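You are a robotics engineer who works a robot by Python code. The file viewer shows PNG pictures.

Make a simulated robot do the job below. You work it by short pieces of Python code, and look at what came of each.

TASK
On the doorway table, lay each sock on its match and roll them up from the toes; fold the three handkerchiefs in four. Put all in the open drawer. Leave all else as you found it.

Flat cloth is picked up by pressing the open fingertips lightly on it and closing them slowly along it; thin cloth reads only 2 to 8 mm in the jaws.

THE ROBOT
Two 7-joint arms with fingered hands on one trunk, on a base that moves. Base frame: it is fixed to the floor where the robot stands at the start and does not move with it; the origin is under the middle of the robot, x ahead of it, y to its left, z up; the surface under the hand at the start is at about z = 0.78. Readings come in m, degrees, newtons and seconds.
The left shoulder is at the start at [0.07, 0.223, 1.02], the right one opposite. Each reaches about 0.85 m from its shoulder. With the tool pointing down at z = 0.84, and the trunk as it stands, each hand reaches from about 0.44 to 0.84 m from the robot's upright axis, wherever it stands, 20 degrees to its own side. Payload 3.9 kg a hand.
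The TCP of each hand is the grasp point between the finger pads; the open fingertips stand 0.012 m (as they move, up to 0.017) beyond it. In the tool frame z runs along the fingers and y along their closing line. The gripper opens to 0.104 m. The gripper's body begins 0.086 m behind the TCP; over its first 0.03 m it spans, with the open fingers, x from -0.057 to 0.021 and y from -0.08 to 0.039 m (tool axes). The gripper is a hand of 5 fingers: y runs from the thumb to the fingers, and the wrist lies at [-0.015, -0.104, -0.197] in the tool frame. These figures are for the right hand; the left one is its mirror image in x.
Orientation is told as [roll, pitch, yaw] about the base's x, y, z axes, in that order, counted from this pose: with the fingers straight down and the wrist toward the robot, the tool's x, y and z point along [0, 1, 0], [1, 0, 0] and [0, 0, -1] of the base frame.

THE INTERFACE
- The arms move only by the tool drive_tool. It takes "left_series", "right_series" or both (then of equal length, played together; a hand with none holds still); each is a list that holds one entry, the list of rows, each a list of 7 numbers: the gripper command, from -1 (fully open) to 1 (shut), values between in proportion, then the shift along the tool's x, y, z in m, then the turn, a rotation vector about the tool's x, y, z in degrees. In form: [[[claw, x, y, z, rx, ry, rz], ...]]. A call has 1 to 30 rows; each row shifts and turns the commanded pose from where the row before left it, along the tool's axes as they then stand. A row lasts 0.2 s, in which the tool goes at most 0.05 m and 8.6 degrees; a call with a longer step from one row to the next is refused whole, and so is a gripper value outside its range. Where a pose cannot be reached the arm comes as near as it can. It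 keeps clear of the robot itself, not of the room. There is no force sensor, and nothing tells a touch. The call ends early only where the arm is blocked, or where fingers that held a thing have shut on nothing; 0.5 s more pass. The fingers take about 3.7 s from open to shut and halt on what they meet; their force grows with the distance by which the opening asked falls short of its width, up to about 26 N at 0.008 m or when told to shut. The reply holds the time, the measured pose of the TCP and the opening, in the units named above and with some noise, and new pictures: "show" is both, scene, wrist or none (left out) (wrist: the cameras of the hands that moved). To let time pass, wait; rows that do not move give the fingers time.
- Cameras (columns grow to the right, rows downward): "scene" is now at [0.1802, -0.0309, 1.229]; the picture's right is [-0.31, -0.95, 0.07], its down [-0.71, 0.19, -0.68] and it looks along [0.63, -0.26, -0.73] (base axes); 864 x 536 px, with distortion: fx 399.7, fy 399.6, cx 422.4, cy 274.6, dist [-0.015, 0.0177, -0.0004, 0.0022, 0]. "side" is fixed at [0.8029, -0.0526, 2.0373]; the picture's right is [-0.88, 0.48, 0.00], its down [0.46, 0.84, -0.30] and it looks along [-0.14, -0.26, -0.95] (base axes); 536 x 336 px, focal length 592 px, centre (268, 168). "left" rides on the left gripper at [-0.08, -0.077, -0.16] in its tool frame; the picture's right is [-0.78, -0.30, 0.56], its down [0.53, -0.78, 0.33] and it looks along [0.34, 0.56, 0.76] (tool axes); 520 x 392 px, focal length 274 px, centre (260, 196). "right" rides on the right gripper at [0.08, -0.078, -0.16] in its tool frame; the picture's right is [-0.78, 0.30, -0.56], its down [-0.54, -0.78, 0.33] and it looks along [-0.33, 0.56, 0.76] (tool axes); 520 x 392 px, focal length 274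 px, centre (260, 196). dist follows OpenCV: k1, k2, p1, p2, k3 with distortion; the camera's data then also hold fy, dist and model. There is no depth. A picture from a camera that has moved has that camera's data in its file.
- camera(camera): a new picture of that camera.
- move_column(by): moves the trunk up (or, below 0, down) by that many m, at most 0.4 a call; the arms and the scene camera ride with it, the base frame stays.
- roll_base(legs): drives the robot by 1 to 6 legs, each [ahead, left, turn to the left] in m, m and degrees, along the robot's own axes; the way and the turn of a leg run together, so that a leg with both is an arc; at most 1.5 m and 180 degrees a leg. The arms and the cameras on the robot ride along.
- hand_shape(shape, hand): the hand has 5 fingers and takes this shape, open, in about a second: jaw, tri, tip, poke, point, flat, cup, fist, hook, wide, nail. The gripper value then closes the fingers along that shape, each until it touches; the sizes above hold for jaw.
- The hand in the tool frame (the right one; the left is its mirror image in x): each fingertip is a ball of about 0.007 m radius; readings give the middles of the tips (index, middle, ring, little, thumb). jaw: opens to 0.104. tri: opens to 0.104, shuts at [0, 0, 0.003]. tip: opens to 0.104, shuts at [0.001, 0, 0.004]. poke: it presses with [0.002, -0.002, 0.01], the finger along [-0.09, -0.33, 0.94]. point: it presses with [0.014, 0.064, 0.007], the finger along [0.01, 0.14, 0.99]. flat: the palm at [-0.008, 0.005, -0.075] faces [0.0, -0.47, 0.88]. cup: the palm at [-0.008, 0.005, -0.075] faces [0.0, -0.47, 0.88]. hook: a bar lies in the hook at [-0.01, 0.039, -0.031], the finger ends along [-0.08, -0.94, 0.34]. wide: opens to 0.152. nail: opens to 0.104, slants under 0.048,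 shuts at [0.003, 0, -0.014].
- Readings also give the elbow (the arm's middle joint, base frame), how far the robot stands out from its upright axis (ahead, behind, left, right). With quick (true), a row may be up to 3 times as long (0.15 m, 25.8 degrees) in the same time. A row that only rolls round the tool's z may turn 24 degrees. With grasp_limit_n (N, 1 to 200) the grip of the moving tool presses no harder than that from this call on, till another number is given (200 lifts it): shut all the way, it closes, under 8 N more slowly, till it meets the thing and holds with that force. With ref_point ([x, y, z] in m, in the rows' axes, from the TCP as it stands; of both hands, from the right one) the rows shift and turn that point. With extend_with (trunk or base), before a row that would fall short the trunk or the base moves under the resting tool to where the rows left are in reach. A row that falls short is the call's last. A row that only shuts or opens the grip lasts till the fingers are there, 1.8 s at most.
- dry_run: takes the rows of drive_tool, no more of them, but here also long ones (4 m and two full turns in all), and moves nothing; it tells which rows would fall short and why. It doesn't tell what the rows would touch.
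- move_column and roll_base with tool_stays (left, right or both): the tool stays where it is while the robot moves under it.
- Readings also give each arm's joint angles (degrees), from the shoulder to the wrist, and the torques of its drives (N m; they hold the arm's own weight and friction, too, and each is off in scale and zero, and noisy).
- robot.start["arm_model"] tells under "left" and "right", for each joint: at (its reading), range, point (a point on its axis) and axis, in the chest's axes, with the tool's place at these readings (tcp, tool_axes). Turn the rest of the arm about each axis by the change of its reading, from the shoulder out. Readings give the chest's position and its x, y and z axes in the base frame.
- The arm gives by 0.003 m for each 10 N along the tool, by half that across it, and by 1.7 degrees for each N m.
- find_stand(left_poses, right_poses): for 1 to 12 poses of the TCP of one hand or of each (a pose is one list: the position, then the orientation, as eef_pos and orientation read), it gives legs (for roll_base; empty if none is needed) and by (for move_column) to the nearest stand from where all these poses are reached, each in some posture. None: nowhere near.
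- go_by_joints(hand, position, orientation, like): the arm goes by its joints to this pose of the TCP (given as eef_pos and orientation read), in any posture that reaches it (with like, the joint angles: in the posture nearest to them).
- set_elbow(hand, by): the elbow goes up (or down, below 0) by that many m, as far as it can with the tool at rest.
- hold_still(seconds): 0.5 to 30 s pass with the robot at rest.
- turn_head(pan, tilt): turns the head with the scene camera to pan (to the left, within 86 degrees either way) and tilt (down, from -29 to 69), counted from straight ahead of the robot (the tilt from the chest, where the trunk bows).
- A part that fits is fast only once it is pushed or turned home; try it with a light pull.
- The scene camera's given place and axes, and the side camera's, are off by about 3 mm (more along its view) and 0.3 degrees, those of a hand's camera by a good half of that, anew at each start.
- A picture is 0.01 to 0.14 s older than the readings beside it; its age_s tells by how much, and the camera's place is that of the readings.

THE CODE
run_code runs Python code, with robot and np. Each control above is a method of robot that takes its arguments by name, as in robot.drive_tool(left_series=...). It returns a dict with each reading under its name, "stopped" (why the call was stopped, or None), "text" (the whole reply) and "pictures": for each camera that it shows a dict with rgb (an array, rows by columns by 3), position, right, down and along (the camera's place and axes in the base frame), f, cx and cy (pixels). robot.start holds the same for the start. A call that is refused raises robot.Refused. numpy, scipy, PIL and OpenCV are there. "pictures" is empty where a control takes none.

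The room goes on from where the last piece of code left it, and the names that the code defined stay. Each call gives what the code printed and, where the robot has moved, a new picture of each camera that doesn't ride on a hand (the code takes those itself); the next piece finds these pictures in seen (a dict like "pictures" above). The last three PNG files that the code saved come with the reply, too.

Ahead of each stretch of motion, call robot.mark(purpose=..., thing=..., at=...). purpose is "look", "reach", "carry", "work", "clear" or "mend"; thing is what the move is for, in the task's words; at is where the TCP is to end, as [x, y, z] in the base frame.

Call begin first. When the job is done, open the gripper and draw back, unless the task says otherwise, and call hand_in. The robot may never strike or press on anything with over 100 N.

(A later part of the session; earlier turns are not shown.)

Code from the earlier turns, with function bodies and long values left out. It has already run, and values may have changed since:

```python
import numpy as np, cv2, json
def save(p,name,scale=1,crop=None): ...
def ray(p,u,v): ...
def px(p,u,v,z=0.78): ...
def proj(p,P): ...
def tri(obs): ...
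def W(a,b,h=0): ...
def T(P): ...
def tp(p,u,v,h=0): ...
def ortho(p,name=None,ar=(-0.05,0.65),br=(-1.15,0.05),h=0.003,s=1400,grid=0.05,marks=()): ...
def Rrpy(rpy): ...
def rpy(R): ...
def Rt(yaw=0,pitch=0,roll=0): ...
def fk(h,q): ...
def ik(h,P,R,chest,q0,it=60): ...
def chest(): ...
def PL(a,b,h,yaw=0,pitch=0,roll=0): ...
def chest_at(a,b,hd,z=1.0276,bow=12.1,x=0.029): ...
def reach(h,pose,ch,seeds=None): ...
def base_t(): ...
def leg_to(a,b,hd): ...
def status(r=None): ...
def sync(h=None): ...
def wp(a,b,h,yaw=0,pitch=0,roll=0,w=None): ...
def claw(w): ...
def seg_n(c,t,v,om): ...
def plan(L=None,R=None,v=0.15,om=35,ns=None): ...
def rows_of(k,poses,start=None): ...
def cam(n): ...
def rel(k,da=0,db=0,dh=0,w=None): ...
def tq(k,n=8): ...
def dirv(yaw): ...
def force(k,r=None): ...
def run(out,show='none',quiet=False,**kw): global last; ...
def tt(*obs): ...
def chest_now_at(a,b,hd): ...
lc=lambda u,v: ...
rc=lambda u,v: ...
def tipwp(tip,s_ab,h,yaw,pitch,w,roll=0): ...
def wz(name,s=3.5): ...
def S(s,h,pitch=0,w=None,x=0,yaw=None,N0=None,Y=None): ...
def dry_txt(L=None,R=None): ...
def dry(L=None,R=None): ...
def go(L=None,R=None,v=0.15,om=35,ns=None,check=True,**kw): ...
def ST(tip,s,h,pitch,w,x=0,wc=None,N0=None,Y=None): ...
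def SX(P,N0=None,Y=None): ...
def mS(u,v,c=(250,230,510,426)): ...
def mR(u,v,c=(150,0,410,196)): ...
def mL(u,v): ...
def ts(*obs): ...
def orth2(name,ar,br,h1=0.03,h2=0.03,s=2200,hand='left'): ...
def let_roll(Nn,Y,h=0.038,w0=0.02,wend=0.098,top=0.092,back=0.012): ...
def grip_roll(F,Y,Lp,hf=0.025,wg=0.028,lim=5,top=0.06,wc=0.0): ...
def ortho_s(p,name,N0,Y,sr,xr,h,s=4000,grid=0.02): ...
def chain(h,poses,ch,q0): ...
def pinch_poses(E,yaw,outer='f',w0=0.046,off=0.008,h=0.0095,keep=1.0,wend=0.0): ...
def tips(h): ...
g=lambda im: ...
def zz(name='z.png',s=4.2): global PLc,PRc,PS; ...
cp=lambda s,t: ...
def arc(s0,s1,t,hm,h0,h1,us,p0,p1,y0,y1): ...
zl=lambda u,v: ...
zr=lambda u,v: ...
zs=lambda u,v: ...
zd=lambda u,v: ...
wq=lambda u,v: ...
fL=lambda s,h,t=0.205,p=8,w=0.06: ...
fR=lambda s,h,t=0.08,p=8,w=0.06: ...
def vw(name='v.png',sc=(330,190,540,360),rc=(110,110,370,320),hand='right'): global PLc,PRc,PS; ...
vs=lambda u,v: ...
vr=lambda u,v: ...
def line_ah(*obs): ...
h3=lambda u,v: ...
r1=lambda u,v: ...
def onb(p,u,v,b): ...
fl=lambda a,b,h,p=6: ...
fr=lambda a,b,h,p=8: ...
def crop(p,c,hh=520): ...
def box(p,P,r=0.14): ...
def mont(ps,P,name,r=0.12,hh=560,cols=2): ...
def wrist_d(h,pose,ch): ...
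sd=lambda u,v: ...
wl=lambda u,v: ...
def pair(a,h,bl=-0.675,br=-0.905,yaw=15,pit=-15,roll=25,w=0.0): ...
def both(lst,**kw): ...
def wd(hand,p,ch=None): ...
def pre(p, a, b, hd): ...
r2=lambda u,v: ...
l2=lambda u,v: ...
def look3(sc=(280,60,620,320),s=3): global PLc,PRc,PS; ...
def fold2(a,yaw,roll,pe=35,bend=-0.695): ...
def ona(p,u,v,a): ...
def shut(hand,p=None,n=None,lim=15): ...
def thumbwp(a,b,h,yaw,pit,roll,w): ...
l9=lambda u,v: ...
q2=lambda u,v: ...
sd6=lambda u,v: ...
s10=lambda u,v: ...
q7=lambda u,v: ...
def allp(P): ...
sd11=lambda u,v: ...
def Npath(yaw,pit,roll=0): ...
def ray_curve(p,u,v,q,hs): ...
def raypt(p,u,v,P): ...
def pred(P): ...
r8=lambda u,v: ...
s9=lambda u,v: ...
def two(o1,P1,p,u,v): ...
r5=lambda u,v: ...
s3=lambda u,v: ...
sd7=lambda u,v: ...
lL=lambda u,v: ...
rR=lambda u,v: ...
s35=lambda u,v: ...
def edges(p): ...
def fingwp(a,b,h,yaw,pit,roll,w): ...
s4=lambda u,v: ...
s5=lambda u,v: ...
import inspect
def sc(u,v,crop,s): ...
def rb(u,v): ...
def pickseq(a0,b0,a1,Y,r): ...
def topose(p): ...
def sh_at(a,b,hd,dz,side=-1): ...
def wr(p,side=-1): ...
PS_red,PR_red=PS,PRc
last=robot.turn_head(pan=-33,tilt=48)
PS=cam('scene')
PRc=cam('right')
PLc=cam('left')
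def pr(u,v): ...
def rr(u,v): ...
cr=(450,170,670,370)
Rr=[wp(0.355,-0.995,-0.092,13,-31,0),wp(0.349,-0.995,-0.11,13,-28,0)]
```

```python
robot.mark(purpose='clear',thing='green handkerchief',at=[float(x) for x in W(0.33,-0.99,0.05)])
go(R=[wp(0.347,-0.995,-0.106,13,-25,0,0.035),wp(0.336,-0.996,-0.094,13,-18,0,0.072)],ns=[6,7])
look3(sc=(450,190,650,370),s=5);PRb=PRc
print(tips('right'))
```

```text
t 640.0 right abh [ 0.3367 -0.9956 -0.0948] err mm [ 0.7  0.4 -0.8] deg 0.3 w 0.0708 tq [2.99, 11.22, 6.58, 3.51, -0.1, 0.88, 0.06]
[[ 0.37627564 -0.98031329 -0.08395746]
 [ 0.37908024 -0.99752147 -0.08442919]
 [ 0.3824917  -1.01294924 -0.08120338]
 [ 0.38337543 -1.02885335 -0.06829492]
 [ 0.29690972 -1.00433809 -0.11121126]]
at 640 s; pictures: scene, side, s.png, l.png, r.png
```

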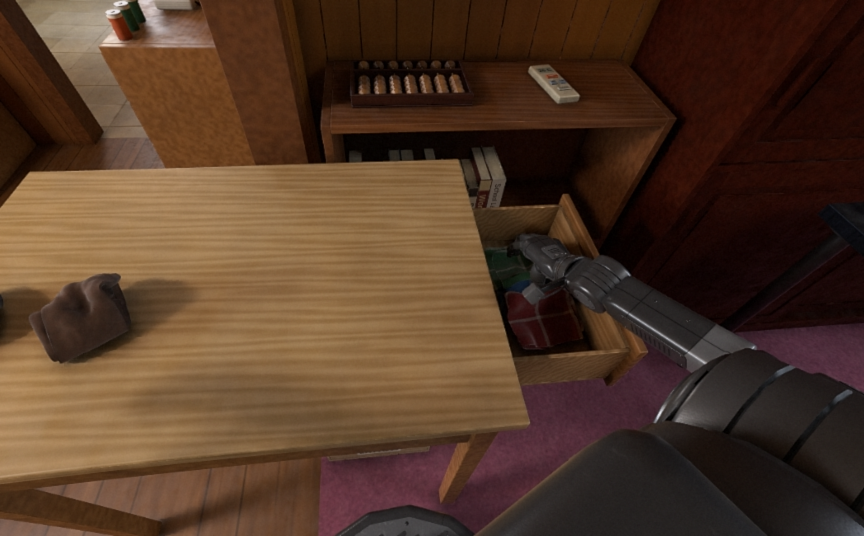

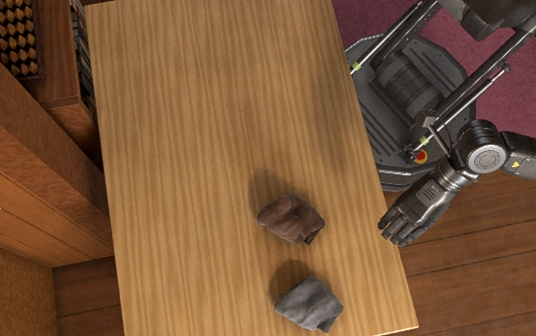

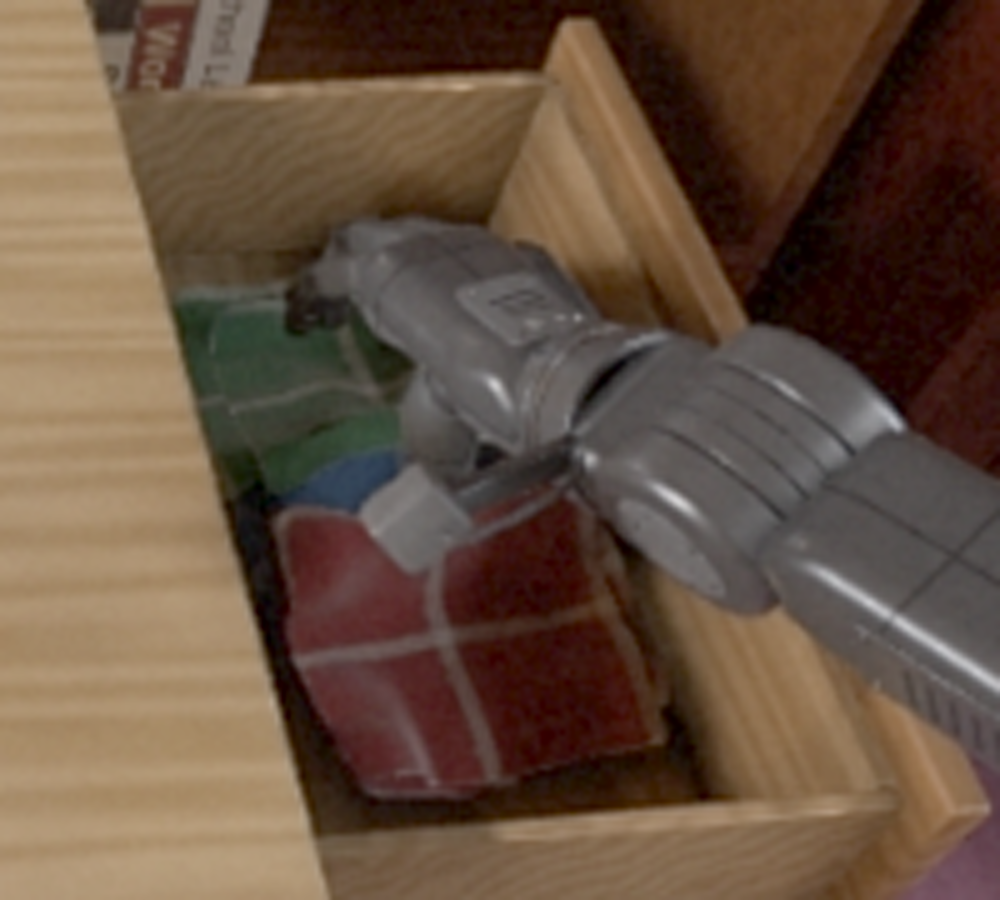

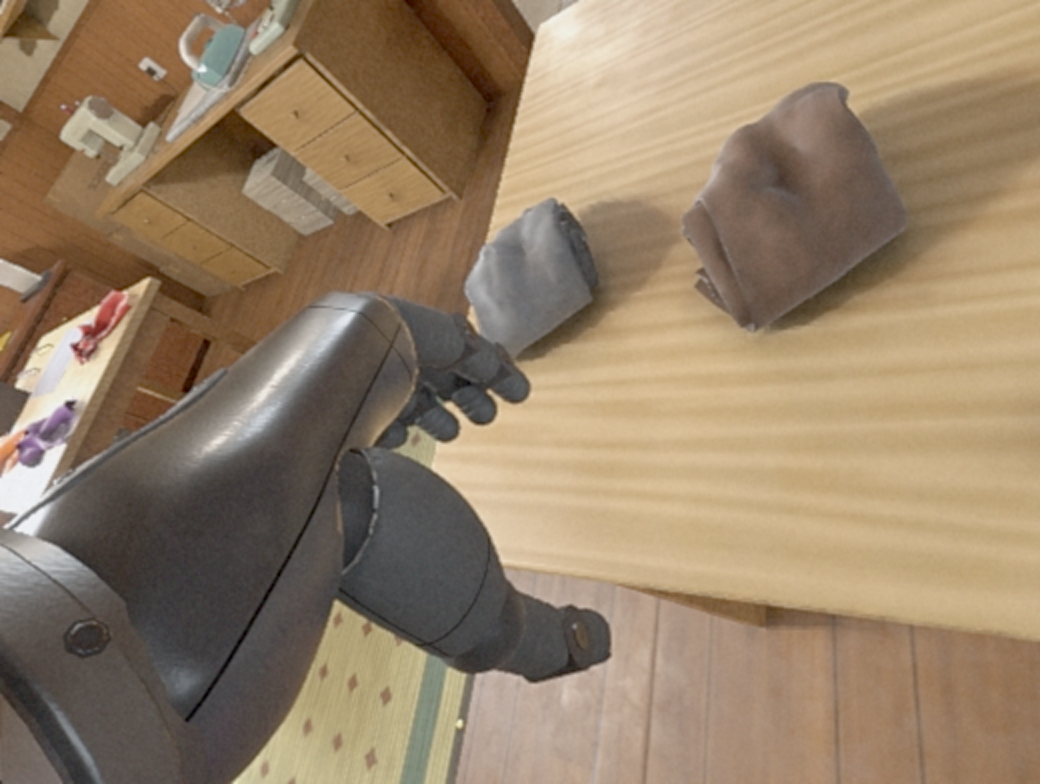

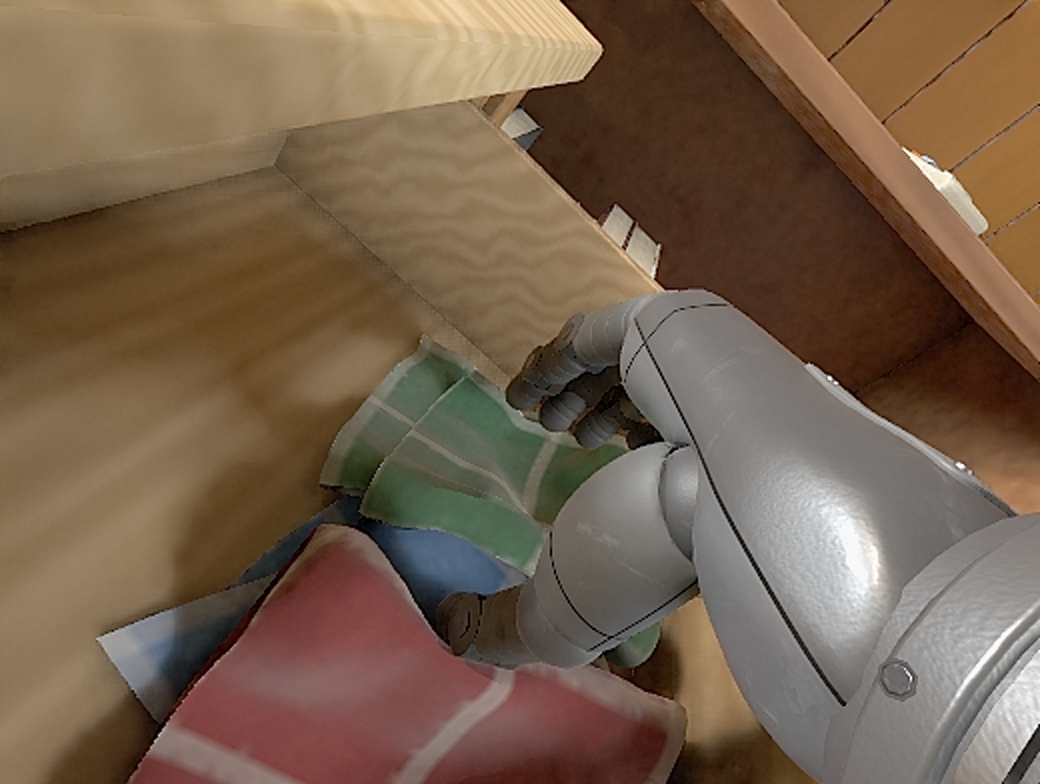

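```python
go(R=[wp(0.345,-0.996,-0.06,14,-12,0),wp(0.385,-0.985,0.05,22,6,0,0.09)],v=0.13,om=30)
status();look3(sc=(450,190,650,370),s=5)
```

```text
t 642.1 right abh [ 0.3858 -0.9846  0.0492] err mm [ 0.8  0.4 -0.8] deg 0.3 w 0.0888 tq [7.66, 13.81, 8.03, 1.84, -0.1, 0.74, 0.12]
t 642.1 stopped None
left abh [ 0.0114 -0.2123  0.1417] rpy [ 0.3 -5.  30.4] w 0.0788 q [44.1, 68.9, -35.4, 124.3, 47.9, -76.5, 49.9] tq [10.1, 7.81, 7.79, 2.5, -0.72, 0.66, -0.02]
right abh [ 0.3858 -0.9846  0.0492] rpy [ 0.1  5.9 22.3] w 0.0888 q [18.0, 74.6, -14.0, 88.2, 71.6, -58.7, 7.0] tq [7.66, 13.81, 8.03, 1.84, -0.1, 0.74, 0.12]
at 642 s; pictures: scene, side, s.png, l.png, r.png
```

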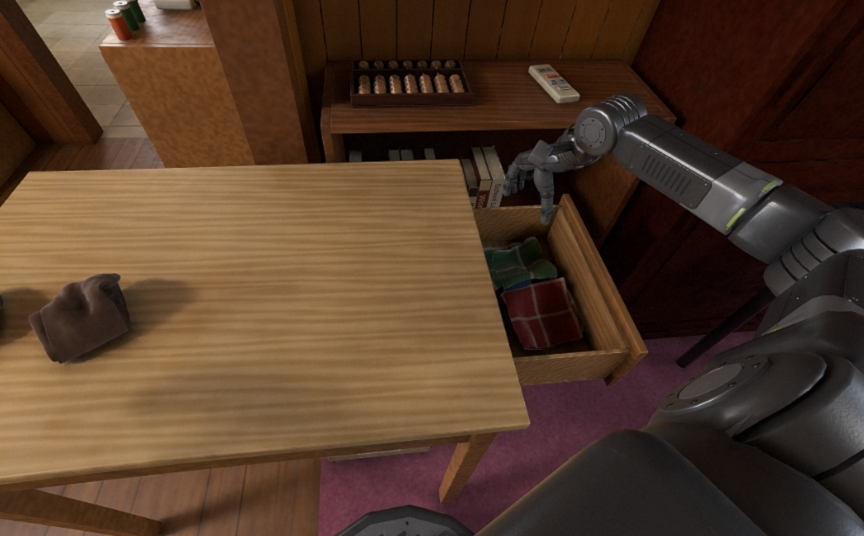

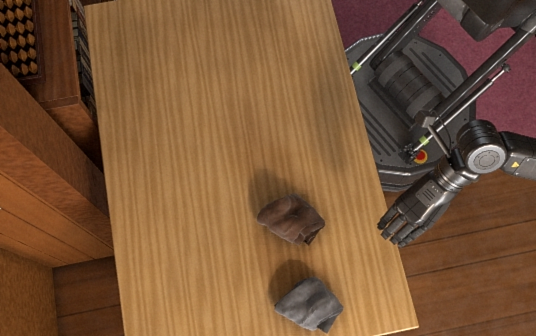

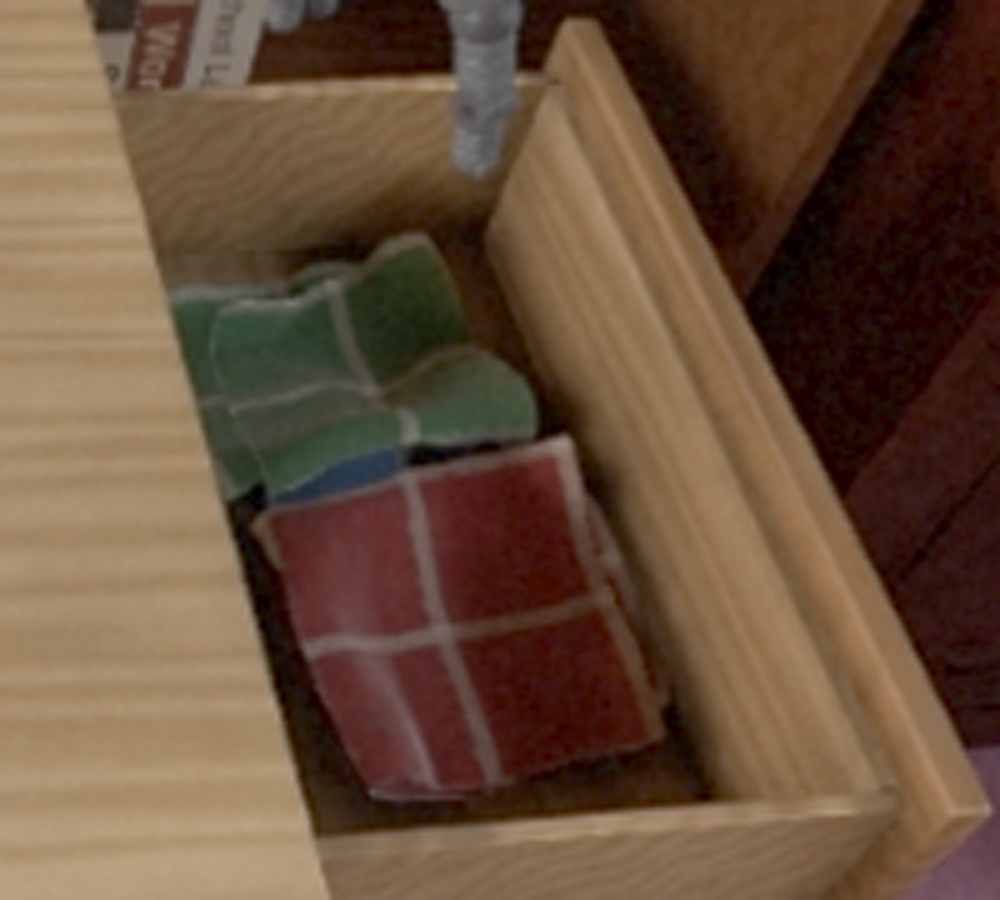

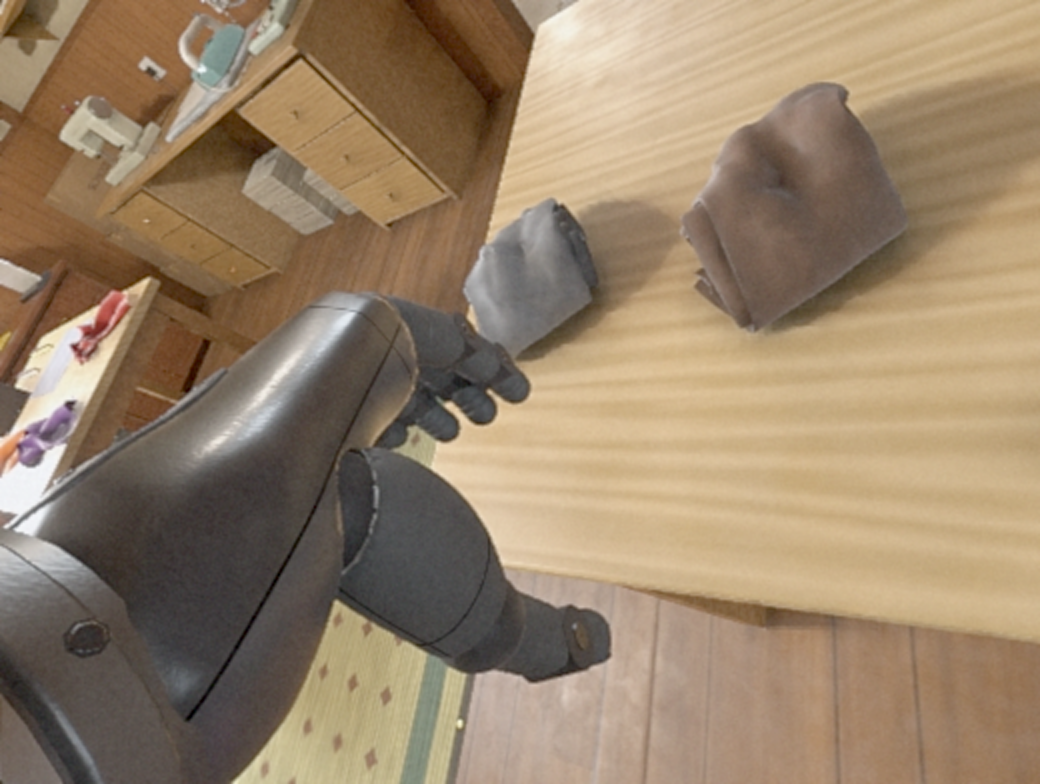

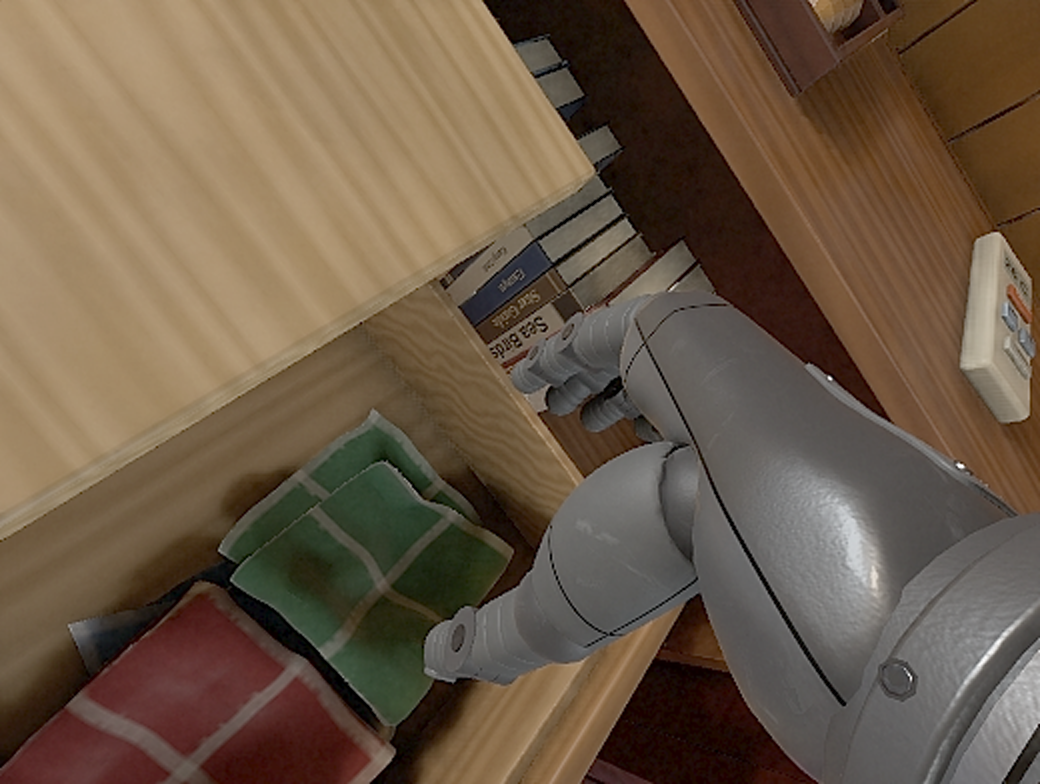

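```python
cr=(450,190,650,370)
def rb(u,v): return (PRb,u/2,v/2)
print('inner corner');tt(r2(374,410),rb(424,337))
print('top corner');tt(r2(384,461),rb(470,372),sc(216,312,cr,5))
print('cross');tt(r2(383,585),rb(523,497),sc(375,392,cr,5))
print('crL outer');tt(r2(230,579),rb(360,516))
print('crL inner');tt(r2(218,550),rb(320,484))
print('far R');tt(r2(513,551),sc(420,235,cr,5))
print('crR');tt(r2(392,726),sc(536,425,cr,5))
print('stripe far');tt(r2(450,517),sc(335,283,cr,5))
print('red crR');tt(r2(394,752),sc(568,436,cr,5))
print('red cross');tt(r2(186,768),sc(443,635,cr,5))
save(g(PRc['rgb']),'r.png',5,(90,190,280,380))
PSd=cam('side')
ortho(PSd,'o.png',ar=(0.08,0.34),br=(-0.38,0.03),h=0.035,s=2600,grid=0.02)
save(g(PLc['rgb']),'l.png',5,(220,25,470,190))
```

```text
inner corner
[ 0.4442 -0.9332 -0.1456] [0.3 0.3]
top corner
[ 0.4211 -0.9624 -0.1265] [0.7 0.6 1.1]
cross
[ 0.3708 -1.0184 -0.1235] [2.1 5.1 4.5]
crL outer
[ 0.3148 -0.961  -0.1248] [1.1 1.1]
crL inner
[ 0.3197 -0.9445 -0.1317] [0.5 0.5]
far R
[ 0.4458 -1.0616 -0.1092] [0.9 0.9]
crR
[ 0.3256 -1.0738 -0.1009] [0.4 0.4]
stripe far
[ 0.4307 -1.0189 -0.1222] [0. 0.]
red crR
[ 0.3184 -1.0847 -0.1007] [1.1 1.1]
red cross
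[ 0.249  -1.0207 -0.1388] [0.1 0.1]
at 642 s; pictures: r.png, o.png, l.png
```

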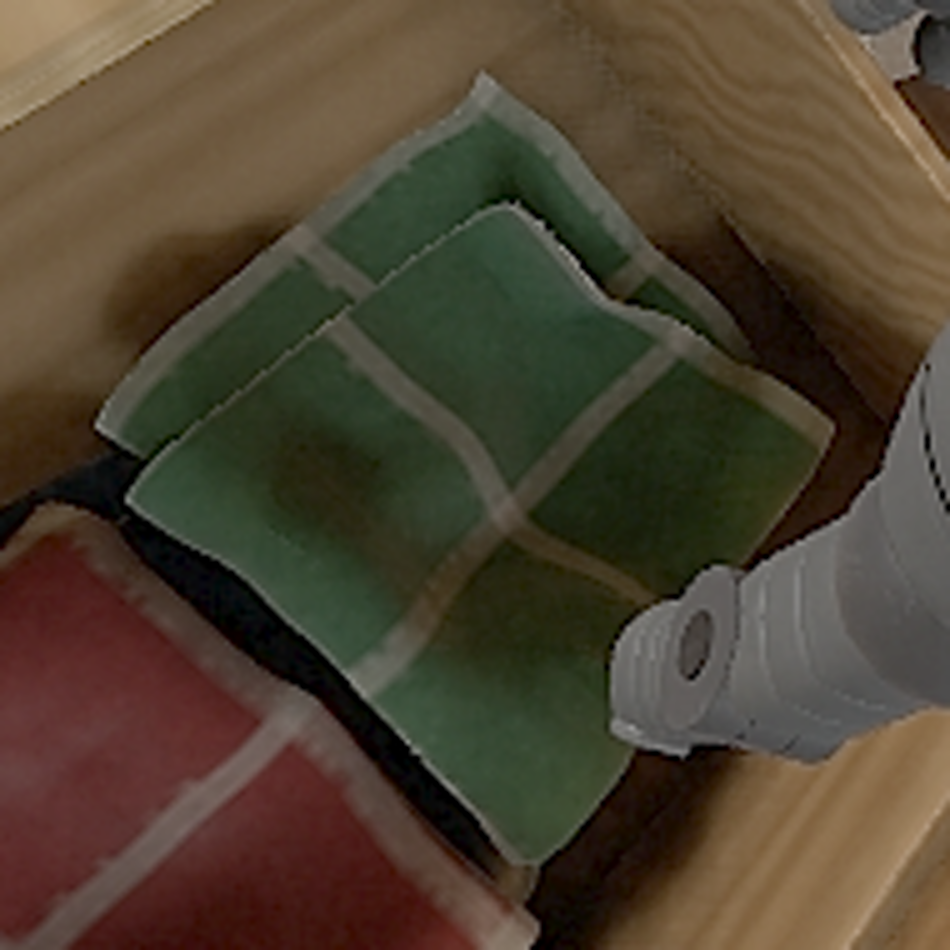

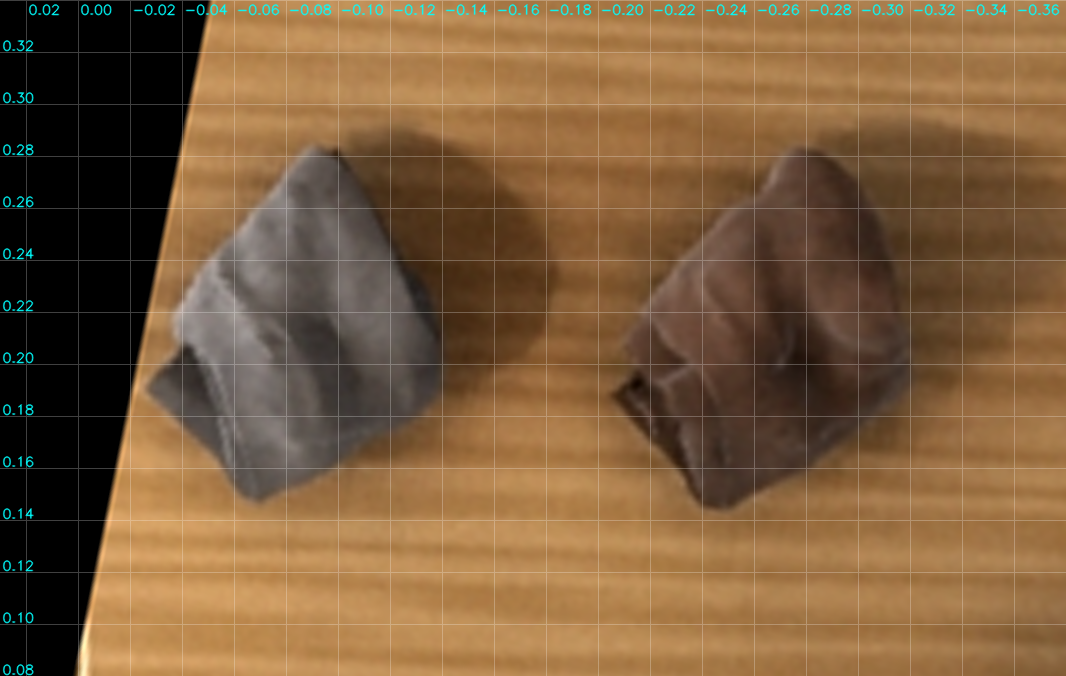

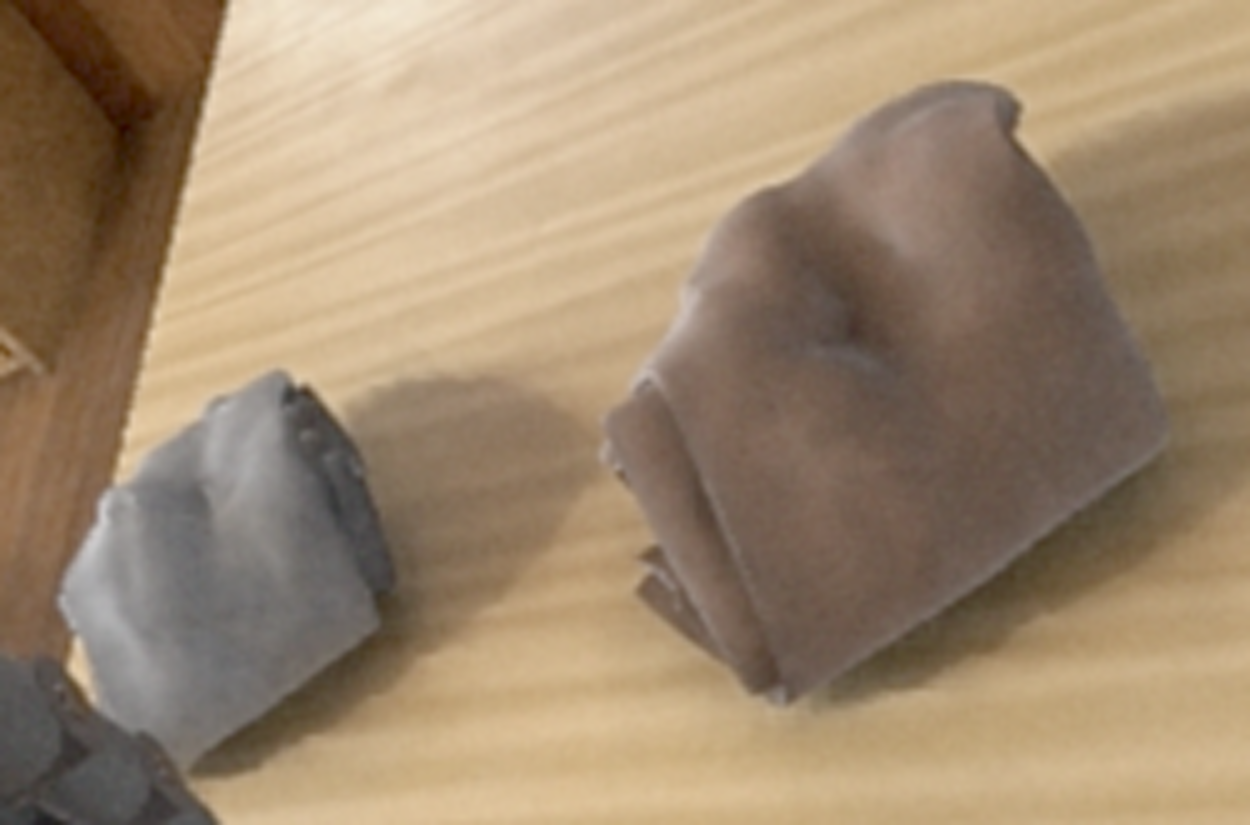

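```python
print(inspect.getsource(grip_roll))
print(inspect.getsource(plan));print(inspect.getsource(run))
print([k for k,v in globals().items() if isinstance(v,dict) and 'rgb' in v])
save(g(PRb['rgb']),'x.png',1)
save(g(PS['rgb']),'s.png',7,(0,255,150,375))
```

```text
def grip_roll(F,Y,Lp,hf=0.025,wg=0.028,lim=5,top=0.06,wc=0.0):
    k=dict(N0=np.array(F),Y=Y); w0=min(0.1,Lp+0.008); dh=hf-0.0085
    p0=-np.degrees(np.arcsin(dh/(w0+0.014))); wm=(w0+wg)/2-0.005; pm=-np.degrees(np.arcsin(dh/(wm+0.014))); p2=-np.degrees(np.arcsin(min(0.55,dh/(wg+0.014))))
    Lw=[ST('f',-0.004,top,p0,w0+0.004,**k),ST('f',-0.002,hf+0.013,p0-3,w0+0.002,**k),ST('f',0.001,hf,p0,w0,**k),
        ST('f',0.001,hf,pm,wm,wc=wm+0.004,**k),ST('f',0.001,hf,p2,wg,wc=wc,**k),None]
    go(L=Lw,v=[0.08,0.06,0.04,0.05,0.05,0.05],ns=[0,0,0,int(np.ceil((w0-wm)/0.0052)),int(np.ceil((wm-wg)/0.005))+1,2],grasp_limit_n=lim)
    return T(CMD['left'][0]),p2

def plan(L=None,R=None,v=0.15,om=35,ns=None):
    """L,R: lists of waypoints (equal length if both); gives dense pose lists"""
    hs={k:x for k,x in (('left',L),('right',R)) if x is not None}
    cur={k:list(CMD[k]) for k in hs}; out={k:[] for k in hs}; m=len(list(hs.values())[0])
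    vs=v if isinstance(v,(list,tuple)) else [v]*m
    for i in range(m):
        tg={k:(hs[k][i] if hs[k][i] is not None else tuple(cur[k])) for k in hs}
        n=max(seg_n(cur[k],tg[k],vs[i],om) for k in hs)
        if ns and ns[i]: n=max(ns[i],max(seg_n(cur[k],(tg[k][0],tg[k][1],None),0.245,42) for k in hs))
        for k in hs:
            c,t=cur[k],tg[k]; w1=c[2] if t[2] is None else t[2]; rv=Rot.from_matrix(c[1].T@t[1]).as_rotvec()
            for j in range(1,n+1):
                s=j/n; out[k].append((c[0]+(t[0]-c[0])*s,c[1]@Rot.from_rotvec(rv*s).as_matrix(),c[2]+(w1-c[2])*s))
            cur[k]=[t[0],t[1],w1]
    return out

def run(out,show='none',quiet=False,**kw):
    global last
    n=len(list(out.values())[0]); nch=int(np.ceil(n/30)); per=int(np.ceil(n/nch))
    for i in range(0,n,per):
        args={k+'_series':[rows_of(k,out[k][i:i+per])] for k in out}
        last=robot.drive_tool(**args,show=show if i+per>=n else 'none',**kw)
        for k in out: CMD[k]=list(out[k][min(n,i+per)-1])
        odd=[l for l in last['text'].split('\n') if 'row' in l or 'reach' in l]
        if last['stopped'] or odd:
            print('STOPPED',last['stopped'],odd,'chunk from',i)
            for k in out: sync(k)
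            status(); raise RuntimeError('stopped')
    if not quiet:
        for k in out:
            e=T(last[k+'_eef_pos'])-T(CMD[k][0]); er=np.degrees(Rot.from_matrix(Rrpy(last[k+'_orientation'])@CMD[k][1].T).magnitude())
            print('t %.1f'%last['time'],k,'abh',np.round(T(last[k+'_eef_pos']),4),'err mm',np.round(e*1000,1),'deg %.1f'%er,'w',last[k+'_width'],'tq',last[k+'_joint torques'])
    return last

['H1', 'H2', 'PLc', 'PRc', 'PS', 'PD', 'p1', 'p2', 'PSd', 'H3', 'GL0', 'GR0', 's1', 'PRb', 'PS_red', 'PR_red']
at 642 s; pictures: x.png, s.png
```

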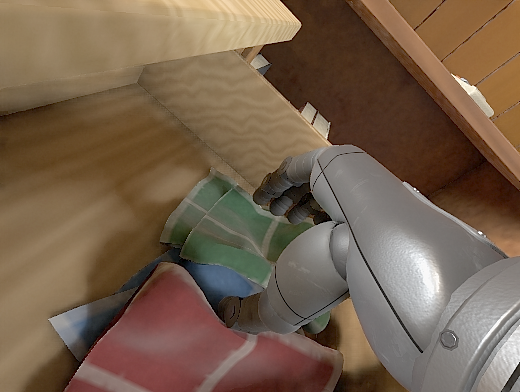

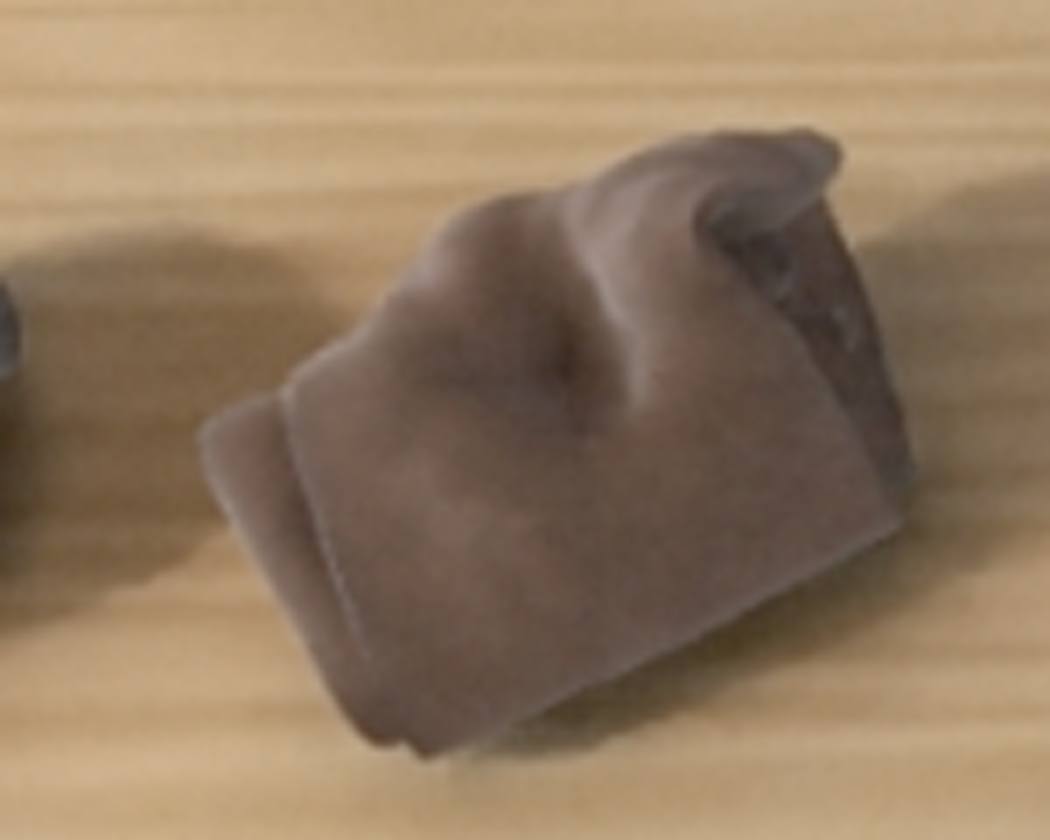

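```python
def l5(u,v): return (PLc,220+u/5,25+v/5)
def s7(u,v): return (PS,u/7,255+v/7)
print('brown NL');tt(l5(785,700),s7(425,755))
print('brown NR');tt(l5(1168,440),s7(900,525))
print('brown FR');tt(l5(1018,110),s7(840,150))
print('brown top L outer');tt(l5(648,378),s7(287,390))
print('brown top L inner');tt(l5(603,425),s7(200,435))
print('brown dent');tt(l5(850,325),s7(560,365))
print('grey NL,NR',tp(PLc,220+188/5,25+770/5,0.006),tp(PLc,220+378/5,25+625/5,0.006))
def so(u,v):
    P=W(0.34-v/2600,0.03-u/2600,0.035);q=proj(PSd,P);return (PSd,q[0],q[1])
print('grey NL');tt(l5(188,770),so(255,502))
print('grey NR');tt(l5(378,625),so(440,395))
print('grey FR');tt(l5(278,372),so(315,147))
print('grey topL');tt(l5(60,595),so(172,325))
print('brown NL side');tt(l5(785,700),so(715,510))
print('brown FR side');tt(l5(1018,110),so(805,148))
print(T(PSd['position']))
for p,n in ((PS_red,'a'),):
    save(g(PR_red['rgb']),'x.png',1)
```

```text
brown NL
[ 0.1373 -0.2519  0.0218] [1. 1.]
brown NR
[ 0.1849 -0.3237  0.0201] [0.7 0.7]
brown FR
[ 0.2618 -0.303   0.0491] [3.8 3.8]
brown top L outer
[ 0.1931 -0.2354  0.0709] [1.2 1.2]
brown top L inner
[ 0.1817 -0.227   0.0733] [1.5 1.5]
brown dent
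[ 0.2037 -0.2728  0.0583] [1.6 1.6]
grey NL,NR [ 0.1521 -0.0708  0.006 ] [ 0.1913 -0.1328  0.006 ]
grey NL
[ 0.1467 -0.0718  0.0101] [3.9 3.9]
grey NR
[ 0.1851 -0.1403  0.0154] [1.5 1.5]
grey FR
[ 0.2838 -0.0924  0.0265] [0.8 0.8]
grey topL
[ 0.2109 -0.0325  0.0376] [5.7 5.7]
brown NL side
[ 0.141  -0.2495  0.0132] [0.3 0.3]
brown FR side
[ 0.2852 -0.2925  0.0198] [9.6 9.6]
[ 0.31286652 -0.00893265  1.2573    ]
at 642 s; pictures: x.png
```

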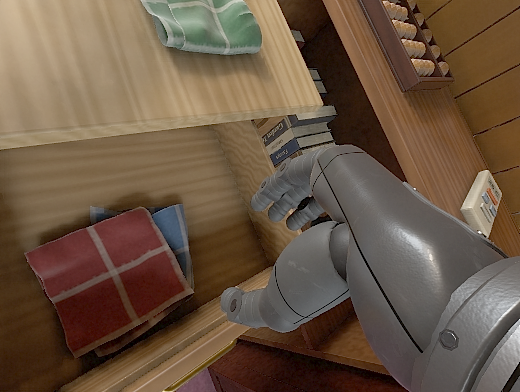

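```python
GY,BY=32,34
gc=np.array([0.2075,-0.084])+0.005*np.array([np.sin(np.radians(GY)),-np.cos(np.radians(GY))])
bc=np.array([0.202,-0.2635])+0.004*np.array([-np.sin(np.radians(BY)),np.cos(np.radians(BY))])
print(gc,bc)
Lw=[wp(0.12,-0.14,0.14,GY,-4,0,0.104),wp(gc[0],gc[1],0.10,GY,-3,0,0.104),wp(gc[0],gc[1],0.015,GY,-2,0,0.104)]
Rw=[wp(0.28,-0.62,0.12,30,0,0,0.104),wp(bc[0],bc[1],0.10,BY,-3,0,0.104),wp(bc[0],bc[1],0.015,BY,-2,0,0.104)]
print(dry_txt(Lw,Rw))
```

```text
[ 0.2101496  -0.08824024] [ 0.19976323 -0.26018385]
right hand would fall short: row 3 (row 3: joint 2 at its end (1 is at the shoulder); short by 0.048 m and 0.0 degrees; the last pose is in reach with the trunk moved by -0.1 m; with extend_with the robot looks for a place from which the rows are in reach)
left fingertips at the last pose, as now bent (base frame): [[0.729, -0.091, 0.793], [0.725, -0.075, 0.793], [0.72, -0.058, 0.797], [0.717, -0.043, 0.812], [0.636, -0.109, 0.79]]
right fingertips at the last pose, as now bent (base frame): [[0.667, -0.237, 0.792], [0.672, -0.254, 0.792], [0.677, -0.269, 0.796], [0.68, -0.285, 0.812], [0.568, -0.273, 0.789]]
at 642 s; pictures: scene, side
```

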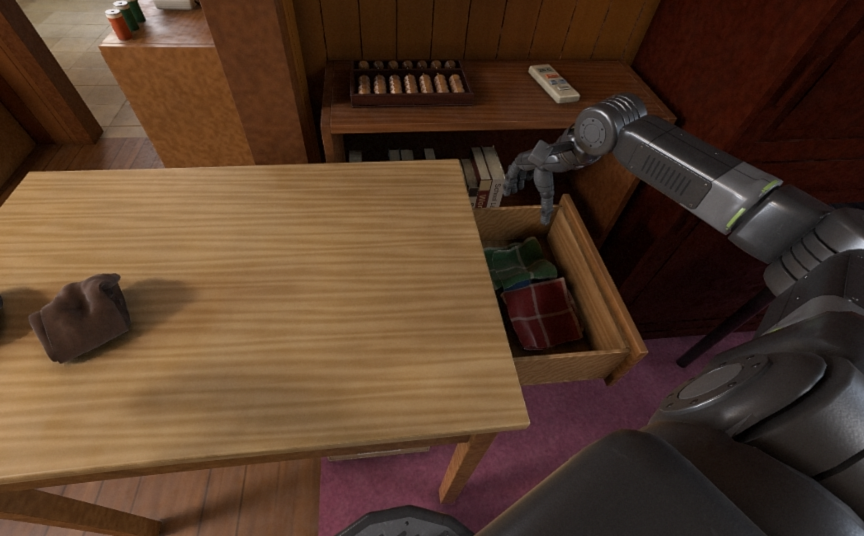

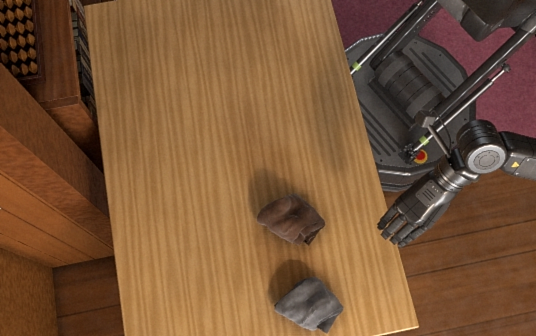

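```python
for st in ((-0.264,-0.56,28),(-0.27,-0.50,26.3),(-0.27,-0.50,20)):
    print(st,dry_txt([pre(p,*st) for p in Lw[1:]],[pre(p,*st) for p in Rw[1:]]).split('\n')[0][:300])
for st in ((-0.255,-1.0,0),(-0.255,-1.03,3),(-0.255,-0.95,0)):
    Lp=[wp(0.28,-0.75,0.12,10,-3,0),wp(0.26,-1.045,0.04,0,-3,0),wp(0.26,-1.045,-0.12,0,-3,0)]
    Rp=[wp(0.395,-1.04,0.04,8,-3,0),wp(0.395,-1.04,-0.12,8,-3,0)]
    print(st,'R',dry_txt(None,[pre(p,*st) for p in Rp]).split('\n')[0][:200])
    print(st,'L',dry_txt([pre(p,*st) for p in Lp],[pre(wp(0.25,-1.33,0.12,0,-5,0),*st)]*3).split('\n')[0][:200])
```

```text
(-0.264, -0.56, 28) every row is in reach
(-0.27, -0.5, 26.3) every row is in reach
(-0.27, -0.5, 20) every row is in reach
(-0.255, -1.0, 0) R every row is in reach
(-0.255, -1.0, 0) L every row is in reach
(-0.255, -1.03, 3) R every row is in reach
(-0.255, -1.03, 3) L every row is in reach
(-0.255, -0.95, 0) R every row is in reach
(-0.255, -0.95, 0) L every row is in reach
at 642 s; pictures: scene, side
```

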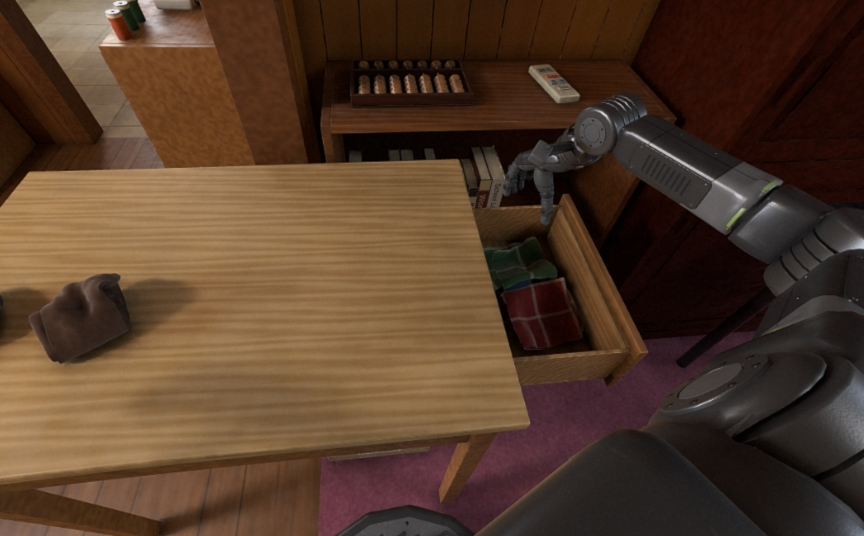

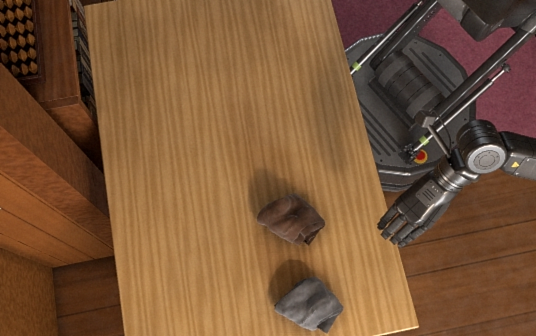

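```python
robot.mark(purpose='reach',thing='the two sock rolls',at=[float(x) for x in W(bc[0],bc[1],0.015)])
last=robot.roll_base(legs=[leg_to(-0.268,-0.52,21)]);sync()
last=robot.turn_head(pan=10,tilt=48);sync()
print(base_t());status()
Lw=[wp(0.13,-0.075,0.13,GY-3,-4,0,0.095),wp(gc[0],gc[1],0.105,GY,-3,0,0.104)]
Rw=[wp(0.28,-0.56,0.115,29,0,0,0.10),wp(bc[0],bc[1],0.105,BY,-3,0,0.104)]
go(L=Lw,R=Rw,v=0.2,om=35)
status();look3(sc=(250,150,600,420),s=3)
```

```text
[-0.26730682 -0.5229861  21.4       ]
t 645.6 stopped None
left abh [ 0.0528 -0.054   0.1416] rpy [ 0.2 -5.  25.2] w 0.0788 q [44.1, 68.9, -35.4, 124.3, 47.9, -76.5, 49.9] tq [10.09, 7.58, 7.85, 2.56, -0.73, 0.62, -0.02]
right abh [ 0.356  -0.8571  0.0491] rpy [ 0.1  5.8 17.1] w 0.0888 q [17.9, 74.7, -13.9, 88.2, 71.5, -58.6, 7.1] tq [7.73, 13.87, 8.0, 1.46, 0.0, 0.63, 0.09]
t 649.8 left abh [ 0.2105 -0.0864  0.1036] err mm [ 0.4  1.8 -1.4] deg 0.3 w 0.0988 tq [16.47, 3.07, 7.34, 4.6, -0.72, 0.58, 0.0]
t 649.8 right abh [ 0.1998 -0.2598  0.1044] err mm [-0.   0.4 -0.6] deg 0.2 w 0.102 tq [14.1, -2.66, 5.47, 4.1, -0.55, 0.54, 0.07]
t 649.8 stopped None
left abh [ 0.2105 -0.0864  0.1036] rpy [ 0.  -3.1 31.7] w 0.0988 q [58.9, 36.6, -46.9, 94.9, 30.9, -84.1, 49.0] tq [16.47, 3.07, 7.34, 4.6, -0.72, 0.58, 0.0]
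right abh [ 0.1998 -0.2598  0.1044] rpy [-0.1 -2.8 34.1] w 0.102 q [59.5, 1.8, -56.0, 91.6, 18.8, -92.0, 47.5] tq [14.1, -2.66, 5.47, 4.1, -0.55, 0.54, 0.07]
at 650 s; pictures: scene, side, s.png, l.png, r.png
```

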